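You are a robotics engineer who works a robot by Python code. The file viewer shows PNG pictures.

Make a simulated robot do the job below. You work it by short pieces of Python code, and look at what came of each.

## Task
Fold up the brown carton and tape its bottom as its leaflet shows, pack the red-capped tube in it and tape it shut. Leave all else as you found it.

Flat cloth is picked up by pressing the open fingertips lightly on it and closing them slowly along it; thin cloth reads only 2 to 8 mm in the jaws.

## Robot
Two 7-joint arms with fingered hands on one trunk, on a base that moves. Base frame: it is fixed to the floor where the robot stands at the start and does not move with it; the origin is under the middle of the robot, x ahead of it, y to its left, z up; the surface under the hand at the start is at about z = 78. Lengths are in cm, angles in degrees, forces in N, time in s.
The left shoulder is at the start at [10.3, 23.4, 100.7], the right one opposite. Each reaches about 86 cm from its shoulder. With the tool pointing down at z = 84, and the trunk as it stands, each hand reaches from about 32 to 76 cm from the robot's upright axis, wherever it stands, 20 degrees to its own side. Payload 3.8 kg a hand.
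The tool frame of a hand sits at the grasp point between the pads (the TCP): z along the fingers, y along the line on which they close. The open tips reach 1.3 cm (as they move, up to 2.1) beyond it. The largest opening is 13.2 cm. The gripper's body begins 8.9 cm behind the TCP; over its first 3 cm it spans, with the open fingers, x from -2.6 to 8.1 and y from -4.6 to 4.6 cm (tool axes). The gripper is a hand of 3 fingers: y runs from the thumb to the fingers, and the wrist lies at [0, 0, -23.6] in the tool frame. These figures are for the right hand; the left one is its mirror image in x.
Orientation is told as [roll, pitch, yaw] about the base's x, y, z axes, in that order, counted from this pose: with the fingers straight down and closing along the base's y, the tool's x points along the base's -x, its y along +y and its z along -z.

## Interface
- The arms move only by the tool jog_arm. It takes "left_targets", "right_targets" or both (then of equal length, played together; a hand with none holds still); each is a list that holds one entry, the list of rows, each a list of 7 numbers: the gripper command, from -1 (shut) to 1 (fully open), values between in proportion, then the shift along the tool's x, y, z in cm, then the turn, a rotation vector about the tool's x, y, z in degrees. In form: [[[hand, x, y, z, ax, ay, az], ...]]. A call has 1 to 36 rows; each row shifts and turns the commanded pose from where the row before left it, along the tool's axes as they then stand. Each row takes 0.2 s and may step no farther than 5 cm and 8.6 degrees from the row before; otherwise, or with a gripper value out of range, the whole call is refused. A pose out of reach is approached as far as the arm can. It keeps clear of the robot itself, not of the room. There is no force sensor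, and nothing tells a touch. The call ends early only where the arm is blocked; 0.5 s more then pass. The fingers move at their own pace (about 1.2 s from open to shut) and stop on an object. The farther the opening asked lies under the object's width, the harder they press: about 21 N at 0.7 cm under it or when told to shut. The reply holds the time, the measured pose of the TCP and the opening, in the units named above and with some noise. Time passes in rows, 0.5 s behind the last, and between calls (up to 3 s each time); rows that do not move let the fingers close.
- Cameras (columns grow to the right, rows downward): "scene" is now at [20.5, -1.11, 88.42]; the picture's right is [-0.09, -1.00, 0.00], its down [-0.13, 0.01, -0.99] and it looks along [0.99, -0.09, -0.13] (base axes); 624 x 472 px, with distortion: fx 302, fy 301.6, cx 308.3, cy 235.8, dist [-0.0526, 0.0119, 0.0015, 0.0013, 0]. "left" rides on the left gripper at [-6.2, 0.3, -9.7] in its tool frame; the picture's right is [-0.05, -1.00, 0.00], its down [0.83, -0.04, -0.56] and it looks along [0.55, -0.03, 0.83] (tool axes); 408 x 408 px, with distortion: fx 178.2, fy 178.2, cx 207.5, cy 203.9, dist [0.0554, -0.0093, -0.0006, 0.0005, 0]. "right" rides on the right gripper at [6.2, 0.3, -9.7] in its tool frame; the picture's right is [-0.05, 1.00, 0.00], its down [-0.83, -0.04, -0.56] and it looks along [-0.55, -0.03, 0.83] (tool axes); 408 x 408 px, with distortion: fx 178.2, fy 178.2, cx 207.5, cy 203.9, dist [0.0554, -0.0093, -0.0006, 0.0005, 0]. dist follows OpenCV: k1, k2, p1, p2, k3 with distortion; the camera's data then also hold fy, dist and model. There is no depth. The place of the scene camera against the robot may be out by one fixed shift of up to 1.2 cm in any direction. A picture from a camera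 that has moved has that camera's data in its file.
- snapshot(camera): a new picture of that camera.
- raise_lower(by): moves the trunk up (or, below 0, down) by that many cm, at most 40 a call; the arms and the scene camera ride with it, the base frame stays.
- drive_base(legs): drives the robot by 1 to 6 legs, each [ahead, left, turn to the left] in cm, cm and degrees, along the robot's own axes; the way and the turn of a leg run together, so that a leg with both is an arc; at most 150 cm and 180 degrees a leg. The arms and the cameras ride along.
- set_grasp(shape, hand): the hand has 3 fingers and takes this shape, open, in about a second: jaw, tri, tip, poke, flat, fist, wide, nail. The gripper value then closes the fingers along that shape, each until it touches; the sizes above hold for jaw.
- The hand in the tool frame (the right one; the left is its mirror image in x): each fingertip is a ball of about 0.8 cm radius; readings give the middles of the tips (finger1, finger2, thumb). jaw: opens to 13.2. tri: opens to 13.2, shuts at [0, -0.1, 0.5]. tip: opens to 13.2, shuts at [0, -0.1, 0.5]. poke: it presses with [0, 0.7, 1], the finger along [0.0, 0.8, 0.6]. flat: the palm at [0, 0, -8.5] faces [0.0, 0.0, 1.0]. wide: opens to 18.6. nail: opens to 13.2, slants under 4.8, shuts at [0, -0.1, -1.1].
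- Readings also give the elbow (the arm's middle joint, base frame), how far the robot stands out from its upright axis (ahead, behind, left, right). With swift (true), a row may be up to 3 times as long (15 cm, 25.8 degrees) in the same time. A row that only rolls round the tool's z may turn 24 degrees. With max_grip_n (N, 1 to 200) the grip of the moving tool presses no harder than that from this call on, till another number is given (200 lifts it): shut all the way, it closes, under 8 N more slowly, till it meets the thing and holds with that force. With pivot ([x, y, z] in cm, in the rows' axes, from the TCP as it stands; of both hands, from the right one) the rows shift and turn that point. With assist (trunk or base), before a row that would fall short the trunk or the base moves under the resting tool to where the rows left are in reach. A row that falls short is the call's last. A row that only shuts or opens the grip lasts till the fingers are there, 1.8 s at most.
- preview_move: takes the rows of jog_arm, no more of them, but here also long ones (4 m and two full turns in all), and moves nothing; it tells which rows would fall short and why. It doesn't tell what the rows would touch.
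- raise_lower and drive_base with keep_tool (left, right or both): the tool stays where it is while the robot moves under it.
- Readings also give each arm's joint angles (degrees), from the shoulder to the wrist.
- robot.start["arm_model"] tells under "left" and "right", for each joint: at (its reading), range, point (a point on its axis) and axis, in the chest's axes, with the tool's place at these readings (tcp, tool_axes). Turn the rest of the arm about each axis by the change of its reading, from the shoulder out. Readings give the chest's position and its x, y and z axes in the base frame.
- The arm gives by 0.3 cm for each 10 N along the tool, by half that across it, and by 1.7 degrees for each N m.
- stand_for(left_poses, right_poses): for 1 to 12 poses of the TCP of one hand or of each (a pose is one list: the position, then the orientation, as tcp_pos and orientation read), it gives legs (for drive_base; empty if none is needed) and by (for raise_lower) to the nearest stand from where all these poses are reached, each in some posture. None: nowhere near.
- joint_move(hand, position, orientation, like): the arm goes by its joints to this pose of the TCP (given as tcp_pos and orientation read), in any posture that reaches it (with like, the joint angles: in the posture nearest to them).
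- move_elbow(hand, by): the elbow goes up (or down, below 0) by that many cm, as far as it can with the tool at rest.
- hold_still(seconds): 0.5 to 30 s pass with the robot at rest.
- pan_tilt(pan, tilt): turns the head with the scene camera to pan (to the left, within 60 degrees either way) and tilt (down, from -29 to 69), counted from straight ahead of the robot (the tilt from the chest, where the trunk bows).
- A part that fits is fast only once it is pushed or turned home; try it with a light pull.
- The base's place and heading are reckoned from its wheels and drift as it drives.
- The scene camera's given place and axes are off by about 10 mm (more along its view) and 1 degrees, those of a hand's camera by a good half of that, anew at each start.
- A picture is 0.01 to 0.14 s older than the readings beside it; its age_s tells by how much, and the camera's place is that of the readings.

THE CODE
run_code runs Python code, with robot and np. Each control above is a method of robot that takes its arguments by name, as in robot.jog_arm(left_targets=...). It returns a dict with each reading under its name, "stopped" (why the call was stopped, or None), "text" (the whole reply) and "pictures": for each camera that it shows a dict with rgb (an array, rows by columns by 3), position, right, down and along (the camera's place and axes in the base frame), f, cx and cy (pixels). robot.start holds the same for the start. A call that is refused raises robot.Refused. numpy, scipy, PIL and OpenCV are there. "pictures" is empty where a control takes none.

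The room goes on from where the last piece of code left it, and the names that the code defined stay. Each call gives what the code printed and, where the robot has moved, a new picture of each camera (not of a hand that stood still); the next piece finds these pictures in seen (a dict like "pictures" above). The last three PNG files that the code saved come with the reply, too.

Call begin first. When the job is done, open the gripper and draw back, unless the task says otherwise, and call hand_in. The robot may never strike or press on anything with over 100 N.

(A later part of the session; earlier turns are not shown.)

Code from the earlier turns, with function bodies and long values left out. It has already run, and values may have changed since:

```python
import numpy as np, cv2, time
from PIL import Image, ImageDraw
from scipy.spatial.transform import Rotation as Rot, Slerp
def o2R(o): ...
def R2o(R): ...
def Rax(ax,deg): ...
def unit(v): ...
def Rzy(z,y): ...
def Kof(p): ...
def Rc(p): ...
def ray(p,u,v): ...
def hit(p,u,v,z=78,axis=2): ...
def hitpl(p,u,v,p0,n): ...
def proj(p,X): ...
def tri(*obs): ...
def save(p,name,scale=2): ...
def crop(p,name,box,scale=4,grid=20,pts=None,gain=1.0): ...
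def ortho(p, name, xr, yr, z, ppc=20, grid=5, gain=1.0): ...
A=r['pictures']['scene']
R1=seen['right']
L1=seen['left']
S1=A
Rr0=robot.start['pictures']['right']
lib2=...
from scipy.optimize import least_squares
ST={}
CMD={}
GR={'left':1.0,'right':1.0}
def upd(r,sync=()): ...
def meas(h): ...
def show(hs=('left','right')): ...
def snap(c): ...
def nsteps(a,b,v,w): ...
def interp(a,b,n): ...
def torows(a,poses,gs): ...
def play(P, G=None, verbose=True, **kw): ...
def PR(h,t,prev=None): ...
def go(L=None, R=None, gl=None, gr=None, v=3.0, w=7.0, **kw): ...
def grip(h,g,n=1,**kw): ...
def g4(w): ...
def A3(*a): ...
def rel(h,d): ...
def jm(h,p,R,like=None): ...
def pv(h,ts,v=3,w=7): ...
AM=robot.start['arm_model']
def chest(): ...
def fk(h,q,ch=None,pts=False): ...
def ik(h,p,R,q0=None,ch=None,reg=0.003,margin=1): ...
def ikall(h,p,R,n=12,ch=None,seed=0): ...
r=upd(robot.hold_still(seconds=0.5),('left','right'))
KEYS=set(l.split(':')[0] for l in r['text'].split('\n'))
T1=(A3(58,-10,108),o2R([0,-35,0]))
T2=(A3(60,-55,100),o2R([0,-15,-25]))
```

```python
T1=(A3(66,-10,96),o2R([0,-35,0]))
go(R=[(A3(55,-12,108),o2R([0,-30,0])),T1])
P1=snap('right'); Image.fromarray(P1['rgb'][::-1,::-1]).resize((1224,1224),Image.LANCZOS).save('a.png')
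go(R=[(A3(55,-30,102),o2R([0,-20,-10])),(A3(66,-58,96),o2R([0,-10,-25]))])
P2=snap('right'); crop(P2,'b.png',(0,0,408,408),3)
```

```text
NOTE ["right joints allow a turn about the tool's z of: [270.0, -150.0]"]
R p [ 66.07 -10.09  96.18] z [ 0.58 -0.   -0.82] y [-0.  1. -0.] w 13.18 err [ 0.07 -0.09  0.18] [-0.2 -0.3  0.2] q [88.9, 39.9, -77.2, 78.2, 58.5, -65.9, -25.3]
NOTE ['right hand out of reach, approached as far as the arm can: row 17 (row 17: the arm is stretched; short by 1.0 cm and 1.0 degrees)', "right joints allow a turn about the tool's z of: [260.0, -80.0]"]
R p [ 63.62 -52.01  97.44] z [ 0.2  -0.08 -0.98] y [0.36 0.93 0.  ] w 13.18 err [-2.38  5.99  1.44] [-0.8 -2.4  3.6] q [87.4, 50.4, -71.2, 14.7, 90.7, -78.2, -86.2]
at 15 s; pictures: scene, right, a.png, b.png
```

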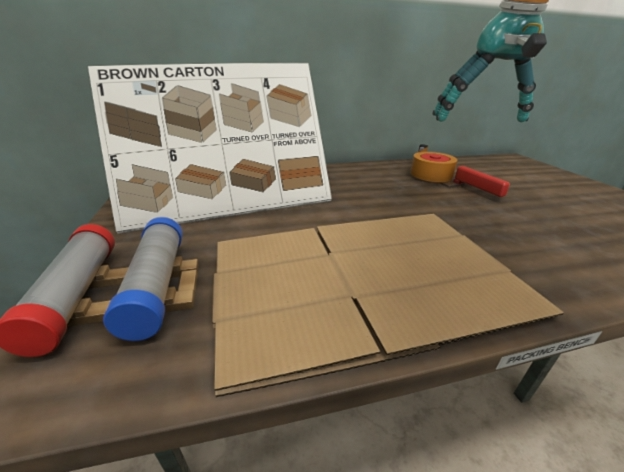

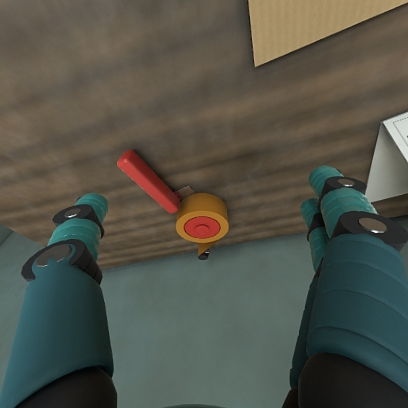

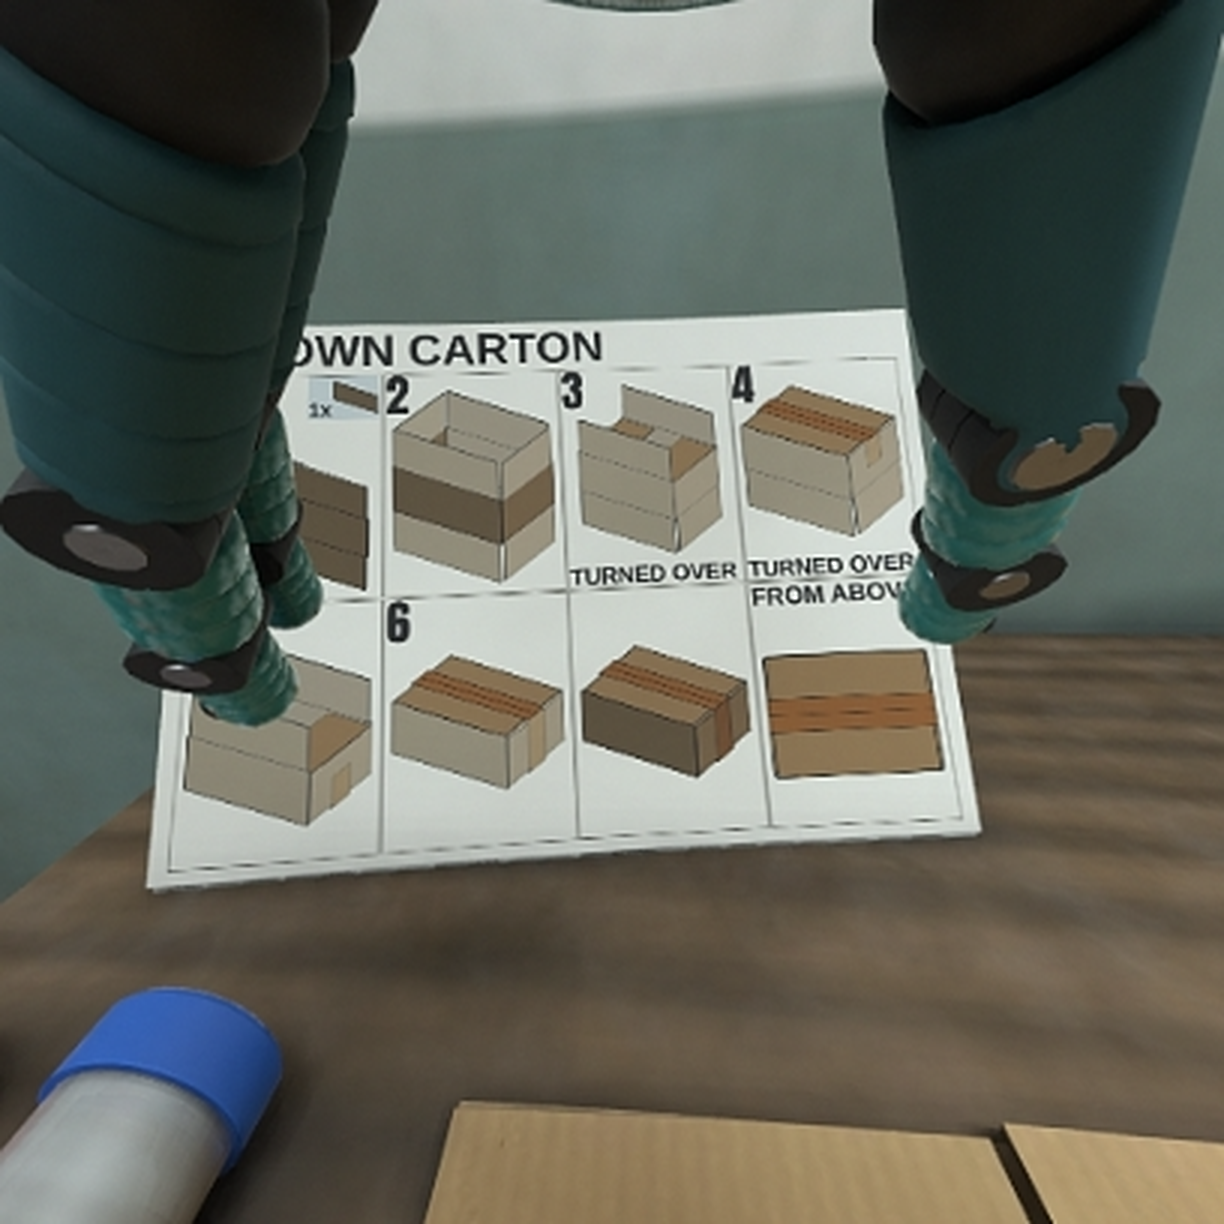

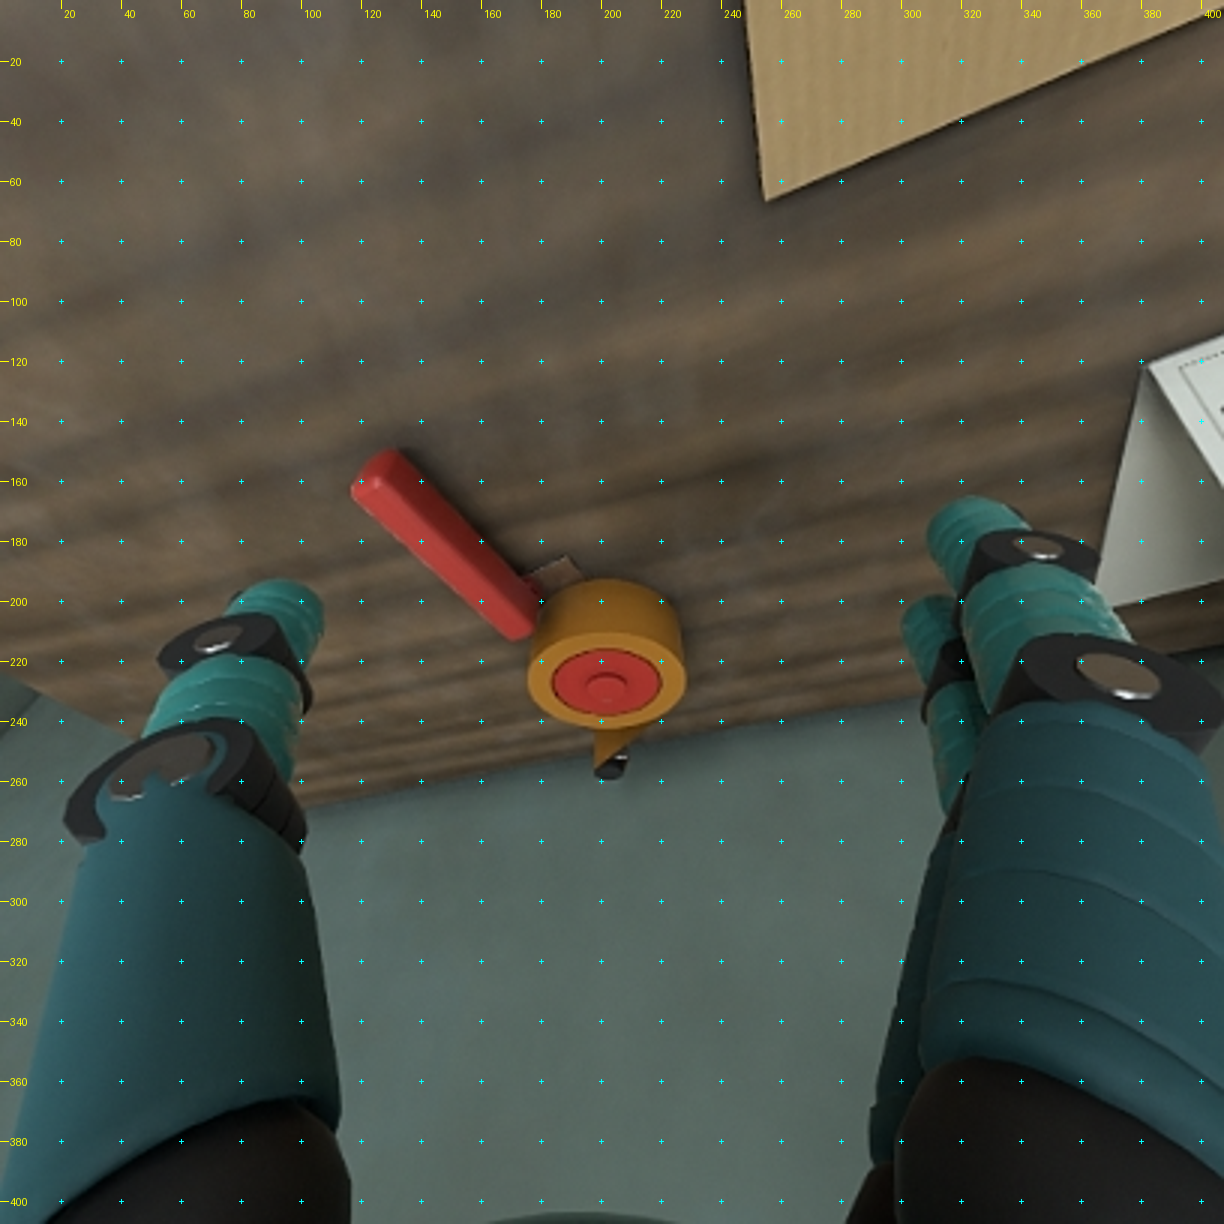

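```python
src=open('lib2.py').read()
src=src.replace("""if l.split(':')[0] not in KEYS]
        if extra: print('NOTE',extra)
        if r['stopped']:""","""if l.split(':')[0] not in KEYS and 'joints allow a turn' not in l]
        if extra: print('NOTE',extra)
        if r['stopped'] or any('out of reach' in l for l in extra):""")
open('lib2.py','w').write(src)
_s=(dict(ST),dict(CMD),dict(GR)); exec(src); ST.update(_s[0]); CMD.update(_s[1]); GR.update(_s[2])
CMD['right']=meas('right')
go(R=rel('right',[-8,5,8]))
upd(robot.pan_tilt(pan=-60,tilt=50)); save(snap('scene'),'a.png',1.5)
# floor plan from left cam
ortho(L1,'b.png',(-120,80),(-150,100),0,ppc=4,grid=20)
ortho(R1,'c.png',(-120,80),(-150,100),0,ppc=4,grid=20)
```

```text
R p [ 55.61 -46.91 105.51] z [ 0.2  -0.07 -0.98] y [0.37 0.93 0.01] w 13.18 err [-0.01  0.1   0.07] [ 0.2  0.2 -0.3] q [88.1, 78.7, -71.2, 72.3, 92.3, -84.8, -54.6]
at 18 s; pictures: scene, right, a.png, b.png, c.png
```

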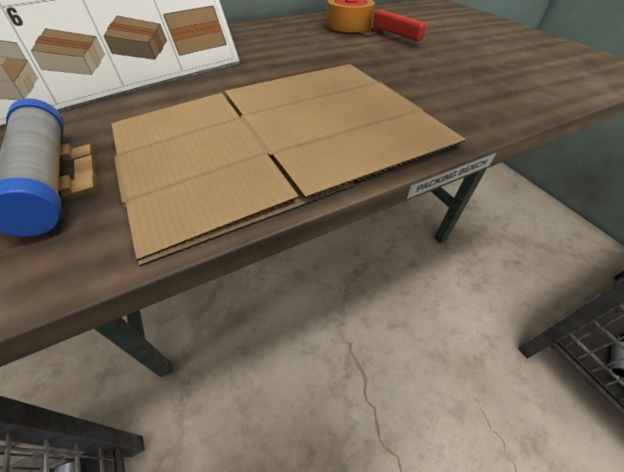

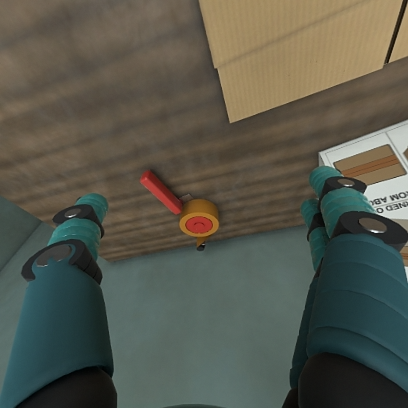

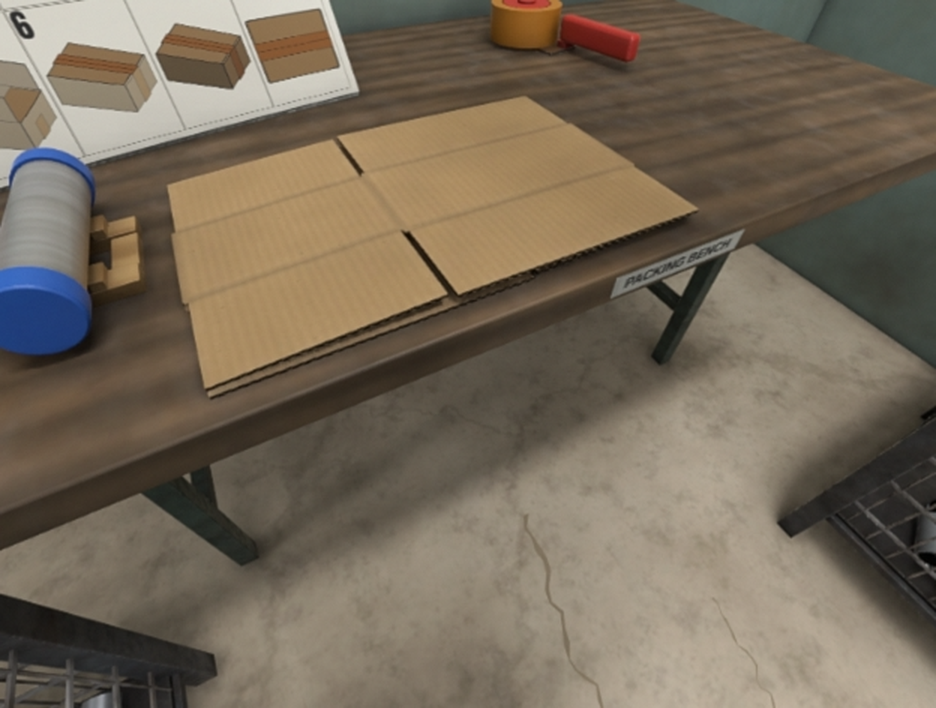

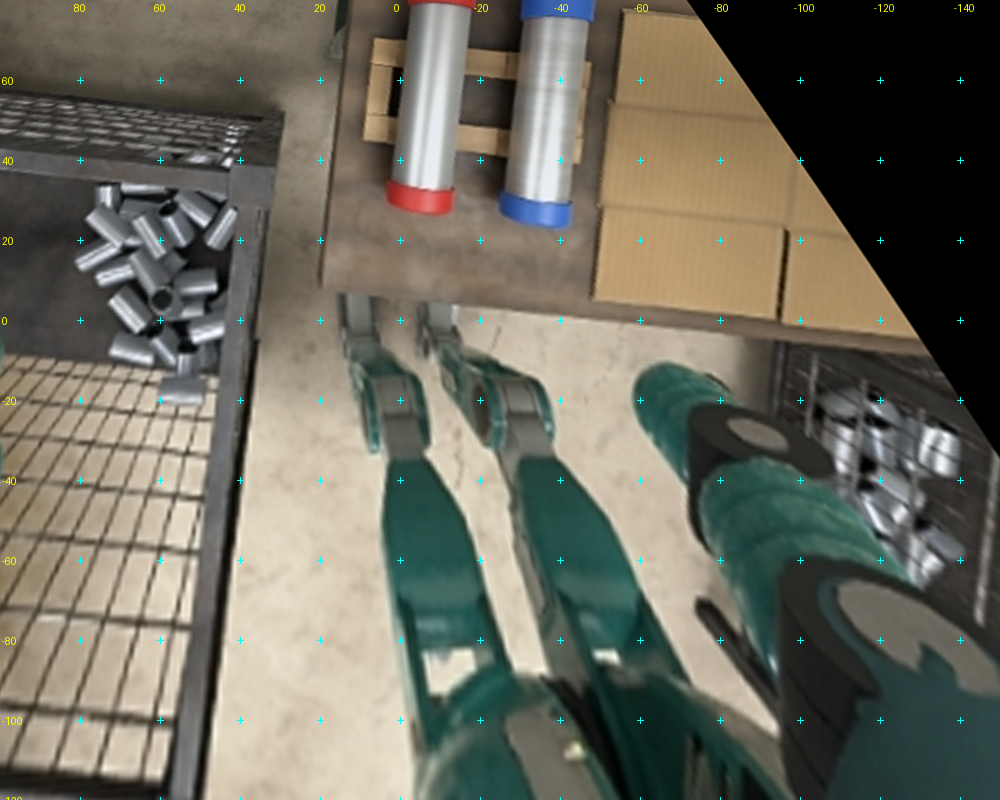

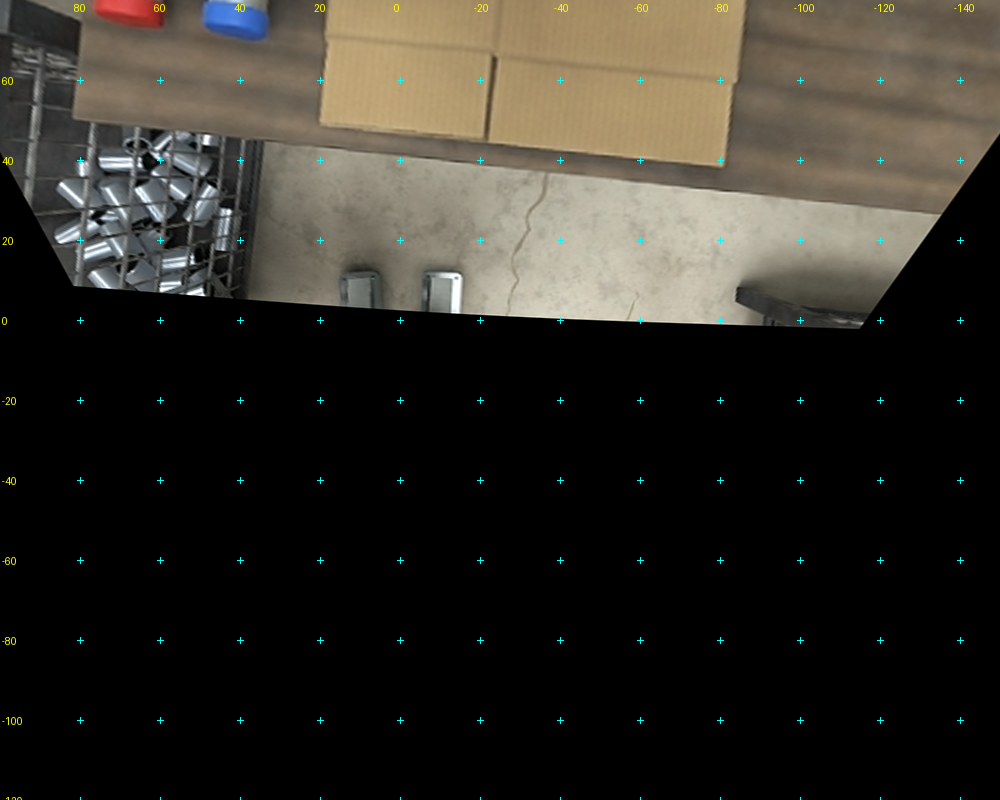

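```python
def drive(legs,**kw):
    r=upd(robot.drive_base(legs=legs,**kw),('left','right'))
    extra=[l for l in r['text'].split('\n') if l.split(':')[0] not in KEYS]
    print(r['stopped'],extra,ST['robot x, y, heading'],ST['stands out']); return r
def trunk(by,**kw):
    r=upd(robot.raise_lower(by=by,**kw),('left','right'))
    extra=[l for l in r['text'].split('\n') if l.split(':')[0] not in KEYS]
    print(r['stopped'],extra,ST['trunk travel left (down, up)'],ST['chest position']); return r
def head(p,t): upd(robot.pan_tilt(pan=p,tilt=t))
head(-20,30)
drive([[0,-38,-6]]); show()
```

```text
None [] [-2.15, -38.24, -6.2] [61.9, 28.0, 47.0, 56.2]
L p [ 53.3  -18.56 115.42] z [-0.  0. -1.] y [0.1  0.99 0.  ] w 13.19 err [0. 0. 0.] [0. 0. 0.] q [99.2, 57.3, -57.8, 70.7, -84.9, 112.5, -52.5]
R p [ 48.16 -90.93 105.51] z [ 0.19 -0.09 -0.98] y [0.46 0.89 0.01] w 13.18 err [0. 0. 0.] [0. 0. 0.] q [88.1, 78.6, -71.2, 72.1, 92.4, -84.8, -54.7]
at 23 s; pictures: scene, right, left
```

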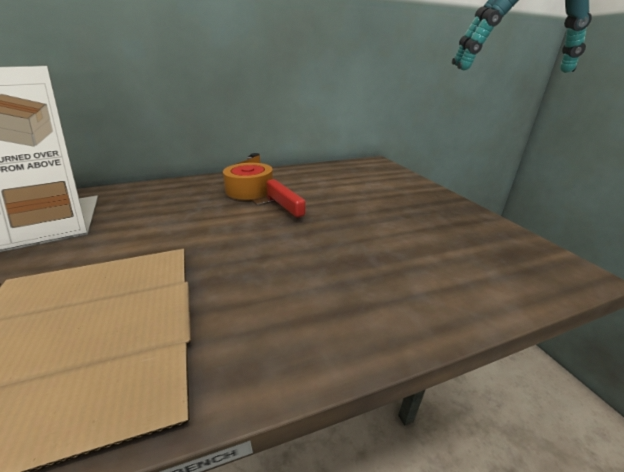

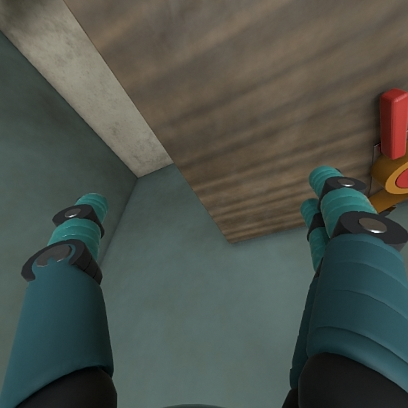

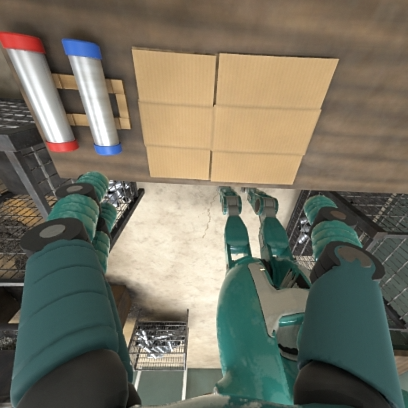

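```python
drive([[8,0,0]])
trunk(-8)
show()
# right cam looks straight down when tool is tilted toward -x ... use yaw 180 instead: camera on far side
for t in [(A3(76,-65,92),o2R([0,0,0])),(A3(80,-65,95),o2R([0,-10,0])),(A3(84,-65,96),o2R([0,-25,180])),(A3(80,-58,93),o2R([25,-10,-90]))]:
    print([ (round(m),q.round()) for m,q in ikall('right',*t,n=6)][:2])
```

```text
None [] [5.84, -39.36, -6.2] [61.8, 28.0, 47.1, 56.2]
None [] [-40.0, 8.2] [8.95, -39.66, 109.78]
L p [ 61.02 -19.42 107.67] z [ 0.01  0.   -1.  ] y [0.11 0.99 0.  ] w 13.19 err [0. 0. 0.] [0. 0. 0.] q [113.2, 68.6, -53.8, 85.8, -80.2, 115.2, -43.0]
R p [ 56.03 -91.85  97.76] z [ 0.2  -0.09 -0.98] y [0.46 0.89 0.01] w 13.18 err [0. 0. 0.] [0. 0. 0.] q [77.0, 85.8, -31.4, 85.7, 82.6, -98.2, -50.3]
[]
[]
[]
[(25, array([ 125.,   31., -104.,   44.,  -84.,   65., -147.])), (23, array([101.,  17., -19.,  43.,  19., -92.,  16.]))]
at 26 s; pictures: scene, right, left
```

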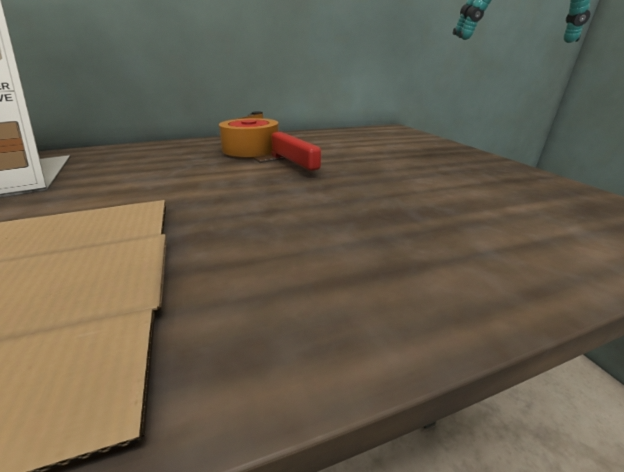

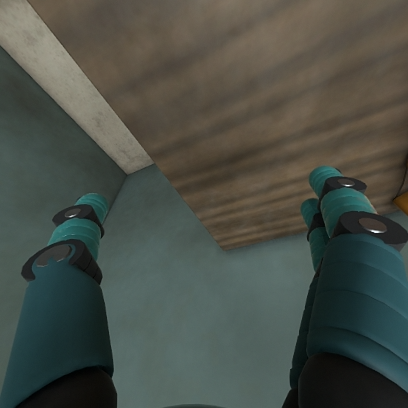

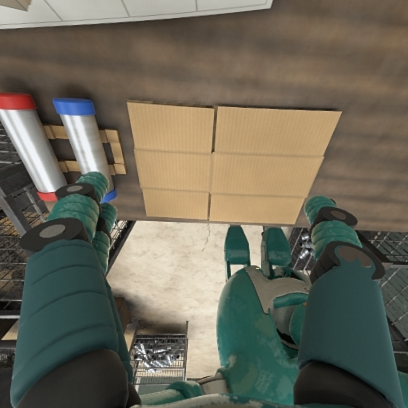

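```python
TL=(A3(80,-60,95),o2R([0,-55,-35]))
print(ik('left',*TL))
TR=(A3(66,-84,95),o2R([0,-20,20]))
go(R=TR)
go(L=[(A3(66,-35,104),o2R([0,-35,-25])),TL])
G1=snap('left'); crop(G1,'a.png',(0,0,408,408),3)
```

```text
(array([ 108.86,   21.21,  -68.44,   54.47, -129.05,   44.41,  -49.8 ]), 0.003370803521858954)
R p [ 66.08 -83.89  94.78] z [ 0.32  0.12 -0.94] y [-0.34  0.94  0.  ] w 13.18 err [ 0.08  0.11 -0.22] [ 0.2  0.3 -0.1] q [83.0, 70.3, -33.4, 72.7, 81.1, -89.2, -97.7]
L p [ 80.14 -60.04  94.7 ] z [ 0.67 -0.47 -0.58] y [ 0.57  0.82 -0.  ] w 13.19 err [ 0.14 -0.04 -0.3 ] [0.2 0.4 0. ] q [109.0, 20.6, -69.2, 53.3, -128.4, 43.9, -50.0]
at 32 s; pictures: scene, right, left, a.png
```

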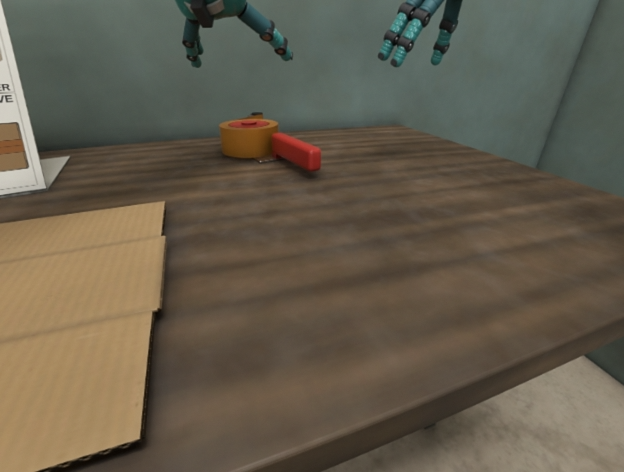

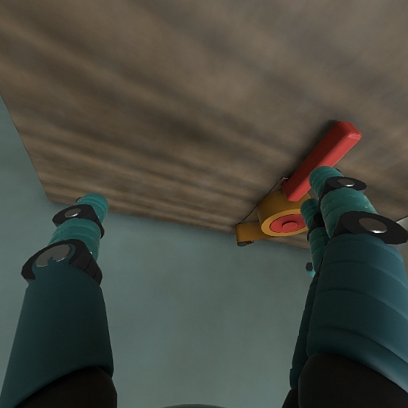

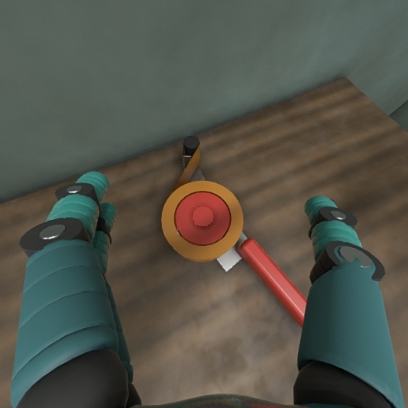

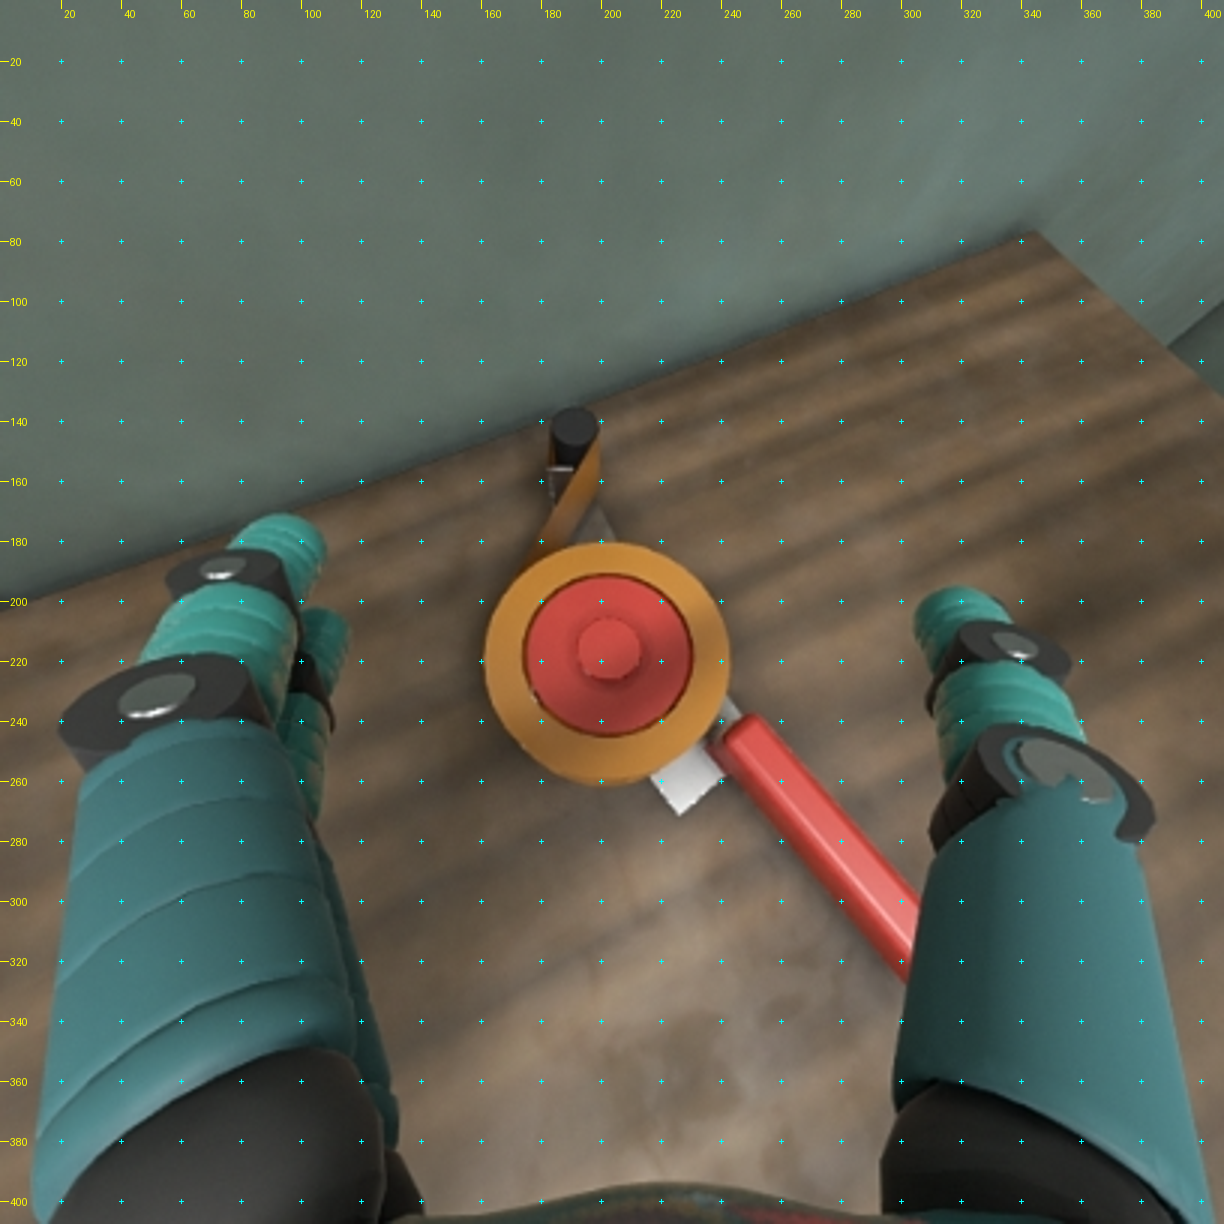

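```python
G1r=seen['right']; G1s=seen['scene']
print(tri((G1,190.5,141.5),(G1s,256,113)))
print(tri((G1,202,215.5),(G1s,249,122)))
TL=(A3(90,-60,92),o2R([0,-60,-35]))
print(ik('left',*TL))
ortho(G1,'a.png',(60,100),(-80,-50),83.5,ppc=25)
```

```text
(array([ 92.05, -65.48,  84.99]), [0.03, 0.03])
(array([ 82.06, -61.01,  84.91]), [0.04, 0.04])
(array([110.62,   5.18, -74.7 ,  11.  , -94.24,  19.81, -88.15]), 3.038352714731157)
at 32 s; pictures: a.png
```

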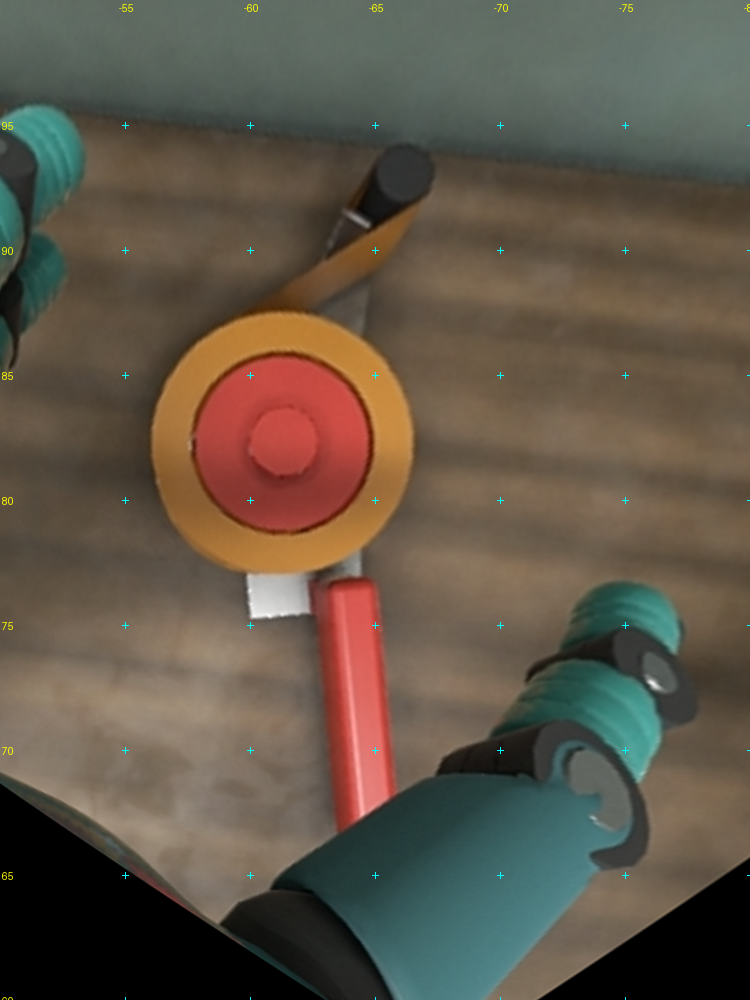

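```python
for t in [(A3(87,-58,91),o2R([0,-68,-35])),(A3(86,-57,91),o2R([0,-65,-45])),(A3(86,-60,91),o2R([0,-65,-35]))]:
    print(ik('left',*t))
TL=(A3(86,-58,91),o2R([0,-68,-38]))
go(L=TL,v=2)
G2=snap('left'); crop(G2,'a.png',(100,100,320,320),5)
```

```text
(array([ 103.5 ,   14.54,  -70.04,   32.26, -133.18,   17.49,  -54.31]), 0.0029964413615463357)
(array([  99.92,   17.29,  -55.75,   33.87, -103.71,   23.02, -100.1 ]), 0.014020731845092099)
(array([ 105.72,   10.71,  -69.72,   27.85, -126.5 ,   20.55,  -60.55]), 0.00628194815749294)
L p [ 86.18 -58.15  90.64] z [ 0.73 -0.57 -0.38] y [ 0.62  0.79 -0.  ] w 13.19 err [ 0.18 -0.15 -0.36] [0.  0.2 0. ] q [102.5, 17.1, -70.2, 36.8, -129.2, 17.2, -58.6]
at 33 s; pictures: scene, left, a.png
```

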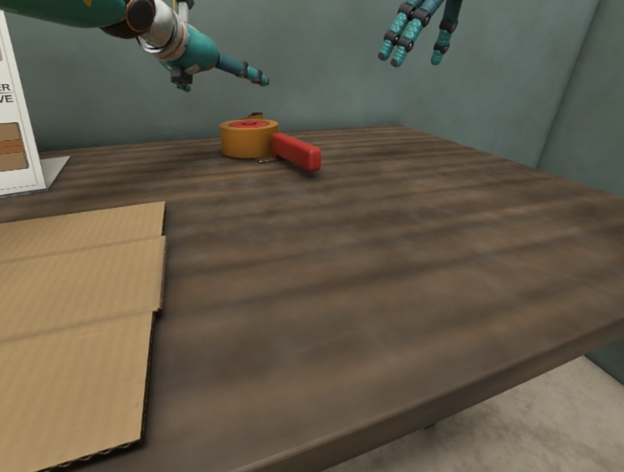

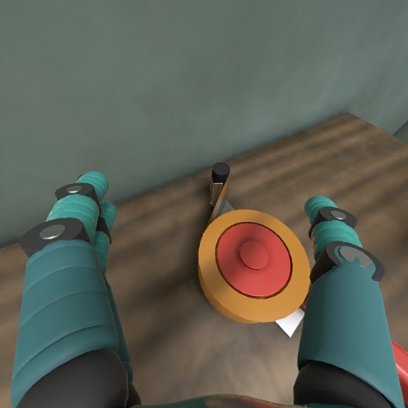

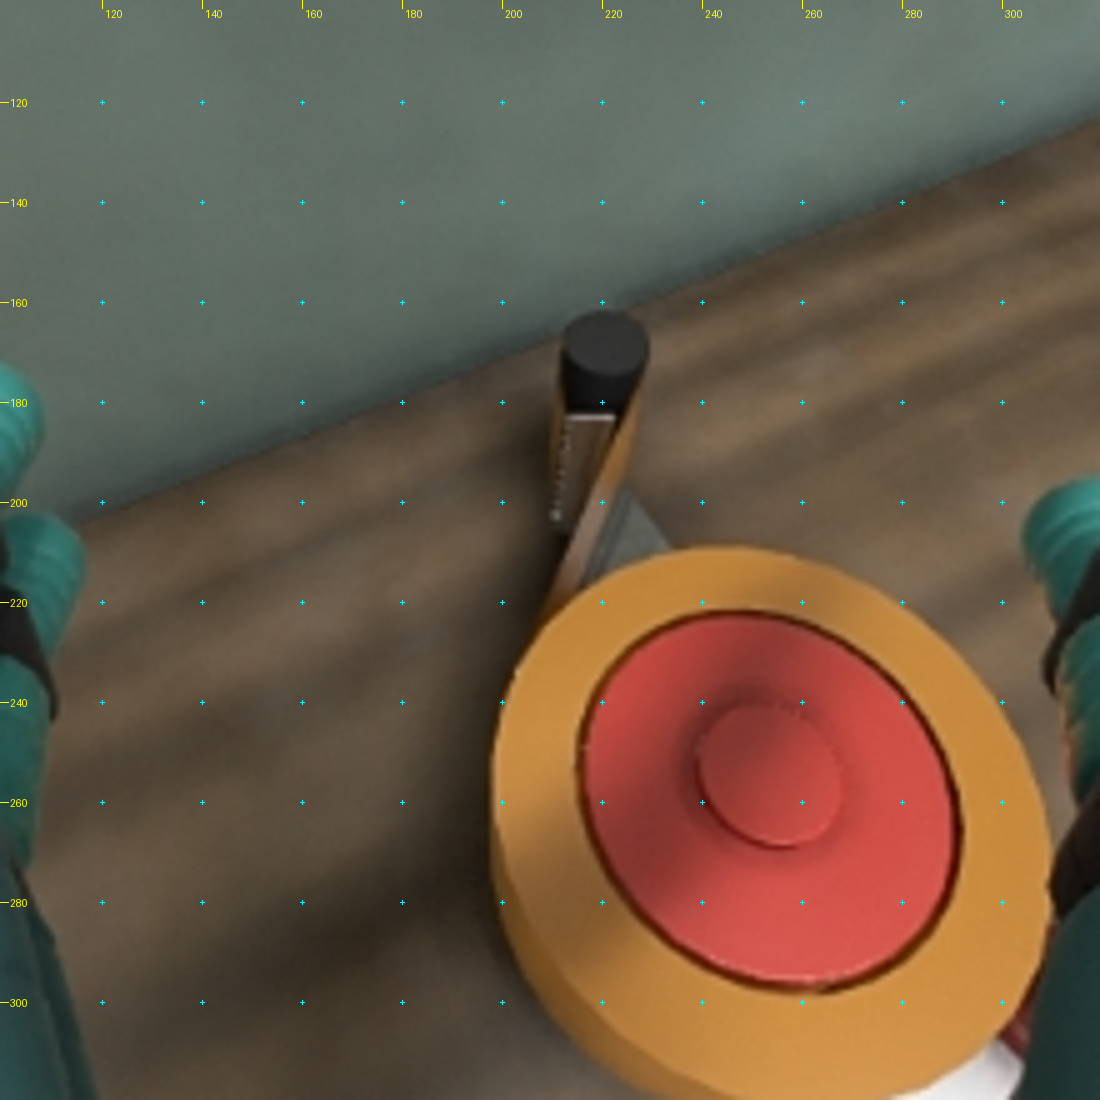

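```python
go(L=[(A3(78,-52,99),o2R([0,-55,-35])),(A3(58,-18,105),o2R([0,-25,-6]))])
go(R=(A3(52,-68,103),o2R([0,-15,-6])))
# ---- bench frame
src=open('lib2.py').read()
src=src.replace("""    ST.update({k:v for k,v in r.items() if k!='pictures'})
""","""    ST.update({k:v for k,v in r.items() if k!='pictures'})
""").replace("def meas(h): return np.array(ST[h+'_tcp_pos'],float),o2R(ST[h+'_orientation'])",
"""TB=Rax([0,0,1],6.1)
def meas(h): return TB@np.array(ST[h+'_tcp_pos'],float),TB@o2R(ST[h+'_orientation'])
CAL={}
def tp(p,c=None):
    q=dict(p)
    for k in('position','right','down','along'): q[k]=TB@np.array(p[k],float)
    q['cam']=c; q['raw']=(q['position'].copy(),Rc(q))
    return cal(q)
def cal(q):
    c=q['cam']
    if c in CAL:
        x=CAL[c]; P,M=q['raw']; q['position']=P+M.T@x[:3]; M2=Rot.from_rotvec(x[3:6]).as_matrix()@M
        q['right'],q['down'],q['along']=M2
    return q
def tips(h):
    p,R=meas(h); return p+np.array(ST[h+'_fingertips'])@R.T""")
src=src.replace("    return r['pictures'][c]","    q=tp(r['pictures'][c],c); q['L']=meas('left'); q['R']=meas('right'); return q")
src=src.replace("position=[float(x) for x in p],orientation=[float(x) for x in R2o(R)]","position=[float(x) for x in TB.T@p],orientation=[float(x) for x in R2o(TB.T@R)]")
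src=src.replace("return np.array(ST['chest position'],float),np.array(ST['chest axes'],float).T","return TB@np.array(ST['chest position'],float),TB@np.array(ST['chest axes'],float).T")
open('lib2.py','w').write(src)
_s=(dict(ST),dict(GR)); exec(src); ST.update(_s[0]); GR.update(_s[1])
GUN0=dict(roller=TB@A3(92.05,-65.48,85),hub=TB@A3(82.06,-61.01,85)); print(GUN0)
drive([[-4,18,0]]); head(0,32)
print(TB@A3(*ST['robot x, y, heading'][:2],0)); show()
r=robot.snapshot(camera='scene'); print(r.keys())
```

```text
L p [ 58.07 -17.99 104.85] z [ 0.42 -0.04 -0.91] y [ 0.1   0.99 -0.  ] w 13.19 err [ 0.07  0.01 -0.15] [0.  0.2 0.1] q [110.1, 90.3, -56.5, 120.9, -87.5, 89.9, -31.2]
R p [ 52.03 -68.06 102.77] z [ 0.25 -0.03 -0.97] y [ 0.11  0.99 -0.  ] w 13.18 err [ 0.03 -0.06 -0.23] [-0.1  0.3 -0.2] q [100.6, 77.1, -43.9, 114.8, 93.3, -103.6, -28.3]
{'roller': array([ 98.49, -55.33,  85.  ]), 'hub': array([ 88.08, -51.94,  85.  ])}
None [] [3.32, -20.75, -6.1] [52.6, 28.0, 57.1, 54.9]
[  5.5  -20.24   0.  ]
L p [ 55.57   6.25 104.82] z [ 0.42  0.   -0.91] y [-0.  1.  0.] w 13.19 err [-0.03  0.06  0.08] [-0.   0.   0.1] q [110.0, 90.2, -56.5, 120.8, -87.4, 90.0, -31.4]
R p [ 54.89 -44.16 102.85] z [ 0.25 -0.   -0.97] y [ 0.  1. -0.] w 13.18 err [-0.07  0.03  0.01] [-0.1  0.  -0. ] q [100.6, 77.1, -43.8, 114.8, 93.4, -103.6, -28.4]
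dict_keys(['stopped', 'text', 'taken', 'pictures'])
at 43 s; pictures: scene, right, left
```

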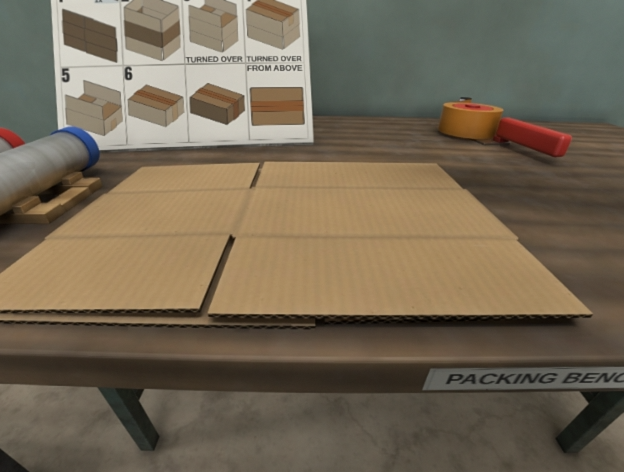

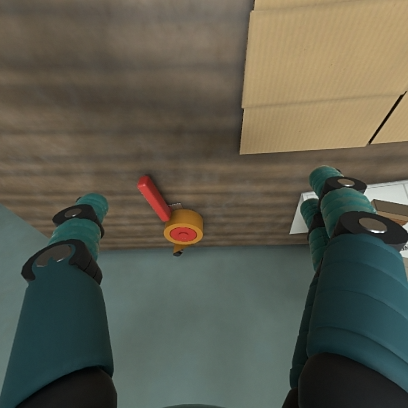

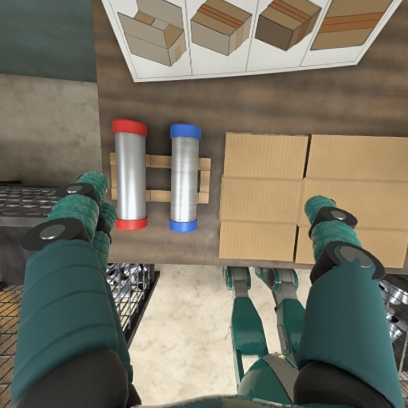

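```python
PICS=[]
for p,t in [(0,32),(20,15),(-20,15),(0,10),(25,35),(-15,40)]:
    head(p,t); PICS.append(snap('scene'))
head(0,25)
for t in [(A3(50,-32,100),o2R([0,-15,20])),(A3(55,-22,96),o2R([0,-20,0])),(A3(58,-25,98),o2R([20,-20,-15])),(A3(50,-25,98),o2R([0,0,35])),(A3(48,-18,94),o2R([-10,0,0]))]:
    go(R=t,verbose=False); upd(robot.hold_still(seconds=0.5)); PICS.append(snap('right')); PICS.append(snap('scene'))
go(R=(A3(50,-50,103),o2R([0,-15,0])))
for t in [(A3(62,-5,104),o2R([0,-50,0])),(A3(64,-12,102),o2R([0,-65,-10])),(A3(66,-15,104),o2R([15,-45,-30])),(A3(66,0,104),o2R([-20,-55,10])),(A3(60,-14,96),o2R([0,-40,-10]))]:
    go(L=t,verbose=False); upd(robot.hold_still(seconds=0.5)); PICS.append(snap('left')); PICS.append(snap('scene'))
go(L=(A3(54,8,104),o2R([0,-25,0])))
def sheet(ps,name,cols=4,s=1):
    W=max(p['rgb'].shape[1] for p in ps);H=max(p['rgb'].shape[0] for p in ps)
    im=Image.new('RGB',(W*cols,H*((len(ps)+cols-1)//cols)))
    for i,p in enumerate(ps): im.paste(Image.fromarray(p['rgb']),(i%cols*W,i//cols*H))
    im.resize((int(im.width*s),int(im.height*s)),Image.LANCZOS).save(name)
sheet([p for p in PICS if p['cam']!='scene'],'a.png',5,0.8)
```

```text
R p [ 49.79 -49.97 102.93] z [ 0.26 -0.   -0.97] y [-0.  1. -0.] w 13.18 err [-0.21  0.03 -0.07] [-0.2 -0.1  0.2] q [108.2, 97.5, -59.5, 124.8, 101.7, -90.2, -34.8]
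L p [ 53.85   8.07 104.14] z [ 0.42 -0.   -0.91] y [0. 1. 0.] w 13.19 err [-0.15  0.07  0.14] [ 0.1 -0.  -0.3] q [107.2, 95.7, -55.6, 124.6, -86.4, 86.9, -33.1]
at 77 s; pictures: scene, right, left, a.png
```

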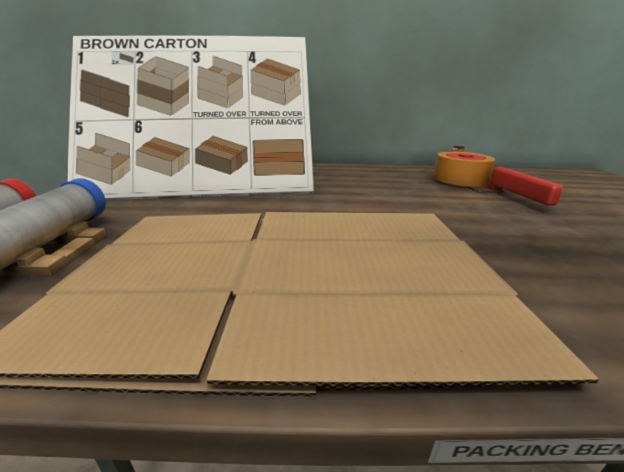

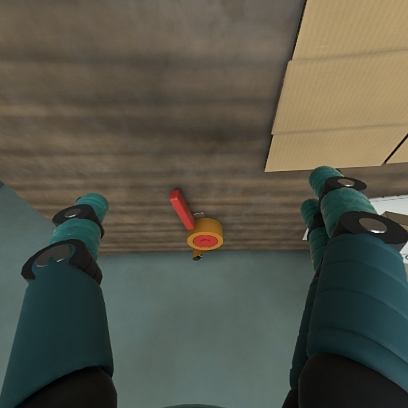

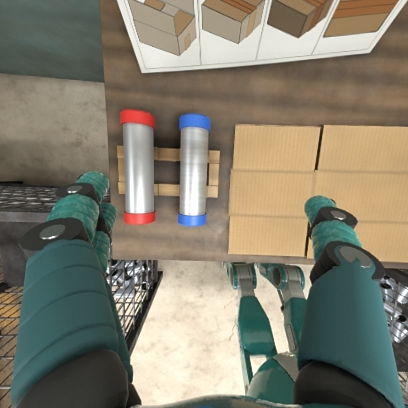

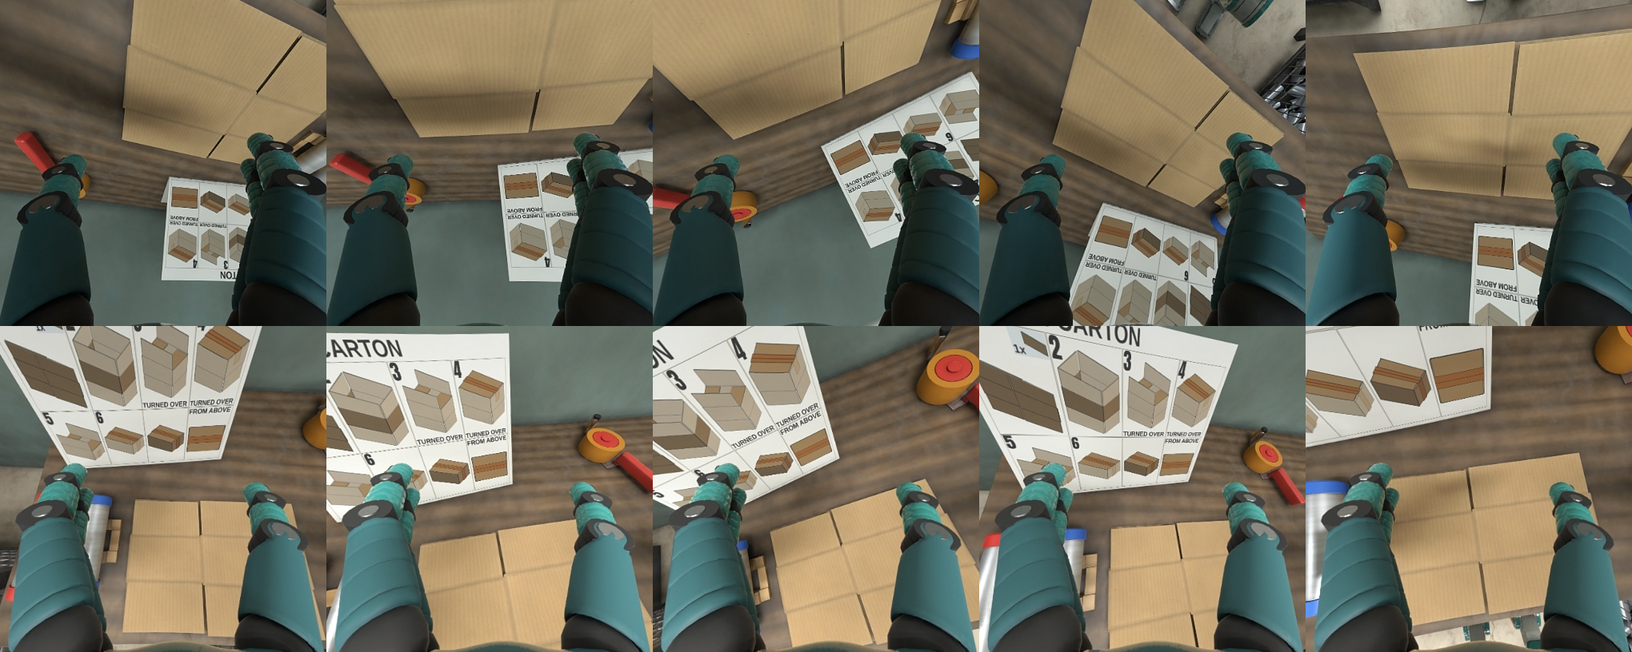

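```python
def warp(p,O,ex,ey,w,h,ppc):
    a,b=np.meshgrid(np.arange(int(w*ppc))/ppc,np.arange(int(h*ppc))/ppc)
    P=O+a[...,None]*ex+b[...,None]*ey
    c=(P.reshape(-1,3)-p['position'])@Rc(p).T; x=c[:,0]/c[:,2]; y=c[:,1]/c[:,2]; r2=x*x+y*y
    k1,k2,p1,p2,k3=p['dist']; s=1+k1*r2+k2*r2*r2
    u=(x*s+2*p1*x*y+p2*(r2+2*x*x))*p['f']+p['cx']; v=(y*s+p1*(r2+2*y*y)+2*p2*x*y)*p['fy']+p['cy']
    bad=(c[:,2]<=0)|(r2>3.0); u[bad]=-9
    return cv2.remap(p['rgb'],u.reshape(a.shape).astype('f4'),v.reshape(a.shape).astype('f4'),cv2.INTER_CUBIC)
S=snap('scene'); L=snap('left')
bl=hit(S,66,197,78.5); br=hit(S,313,191,78.5)
tr,e=tri((S,305,37.5),(PICS[18],(508-326)/0.8,(333-326)/0.8)); print(bl,br,tr,e)
ex=unit(br-bl); ey=br-tr; ey=unit(ey-ex*(ey@ex)); Hh=(br-tr)@ey; O=bl-ey*Hh; print(Hh,np.linalg.norm(br-bl),ey)
planes=[(O-2*ex-2*ey,ex,ey,47,Hh+4),(A3(74,8,79),A3(0,-1,0),A3(-1,0,0),52,38)]
ppc=8
refs=[PICS[3],PICS[20]]
W=[[warp(p,*pl,ppc) for p in PICS] for pl in planes]
for k in range(2):
    sheet([{'rgb':w} for w in W[k]],'ab'[k]+'.png',7,0.55)
```

```text
[79.46 24.78 78.5 ] [ 82.31 -21.31  78.5 ] [ 91.42 -19.32 104.73] [0.55, 0.55]
27.80668949328265 46.182088284162575 [-0.33 -0.02 -0.94]
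at 77 s; pictures: a.png, b.png
```

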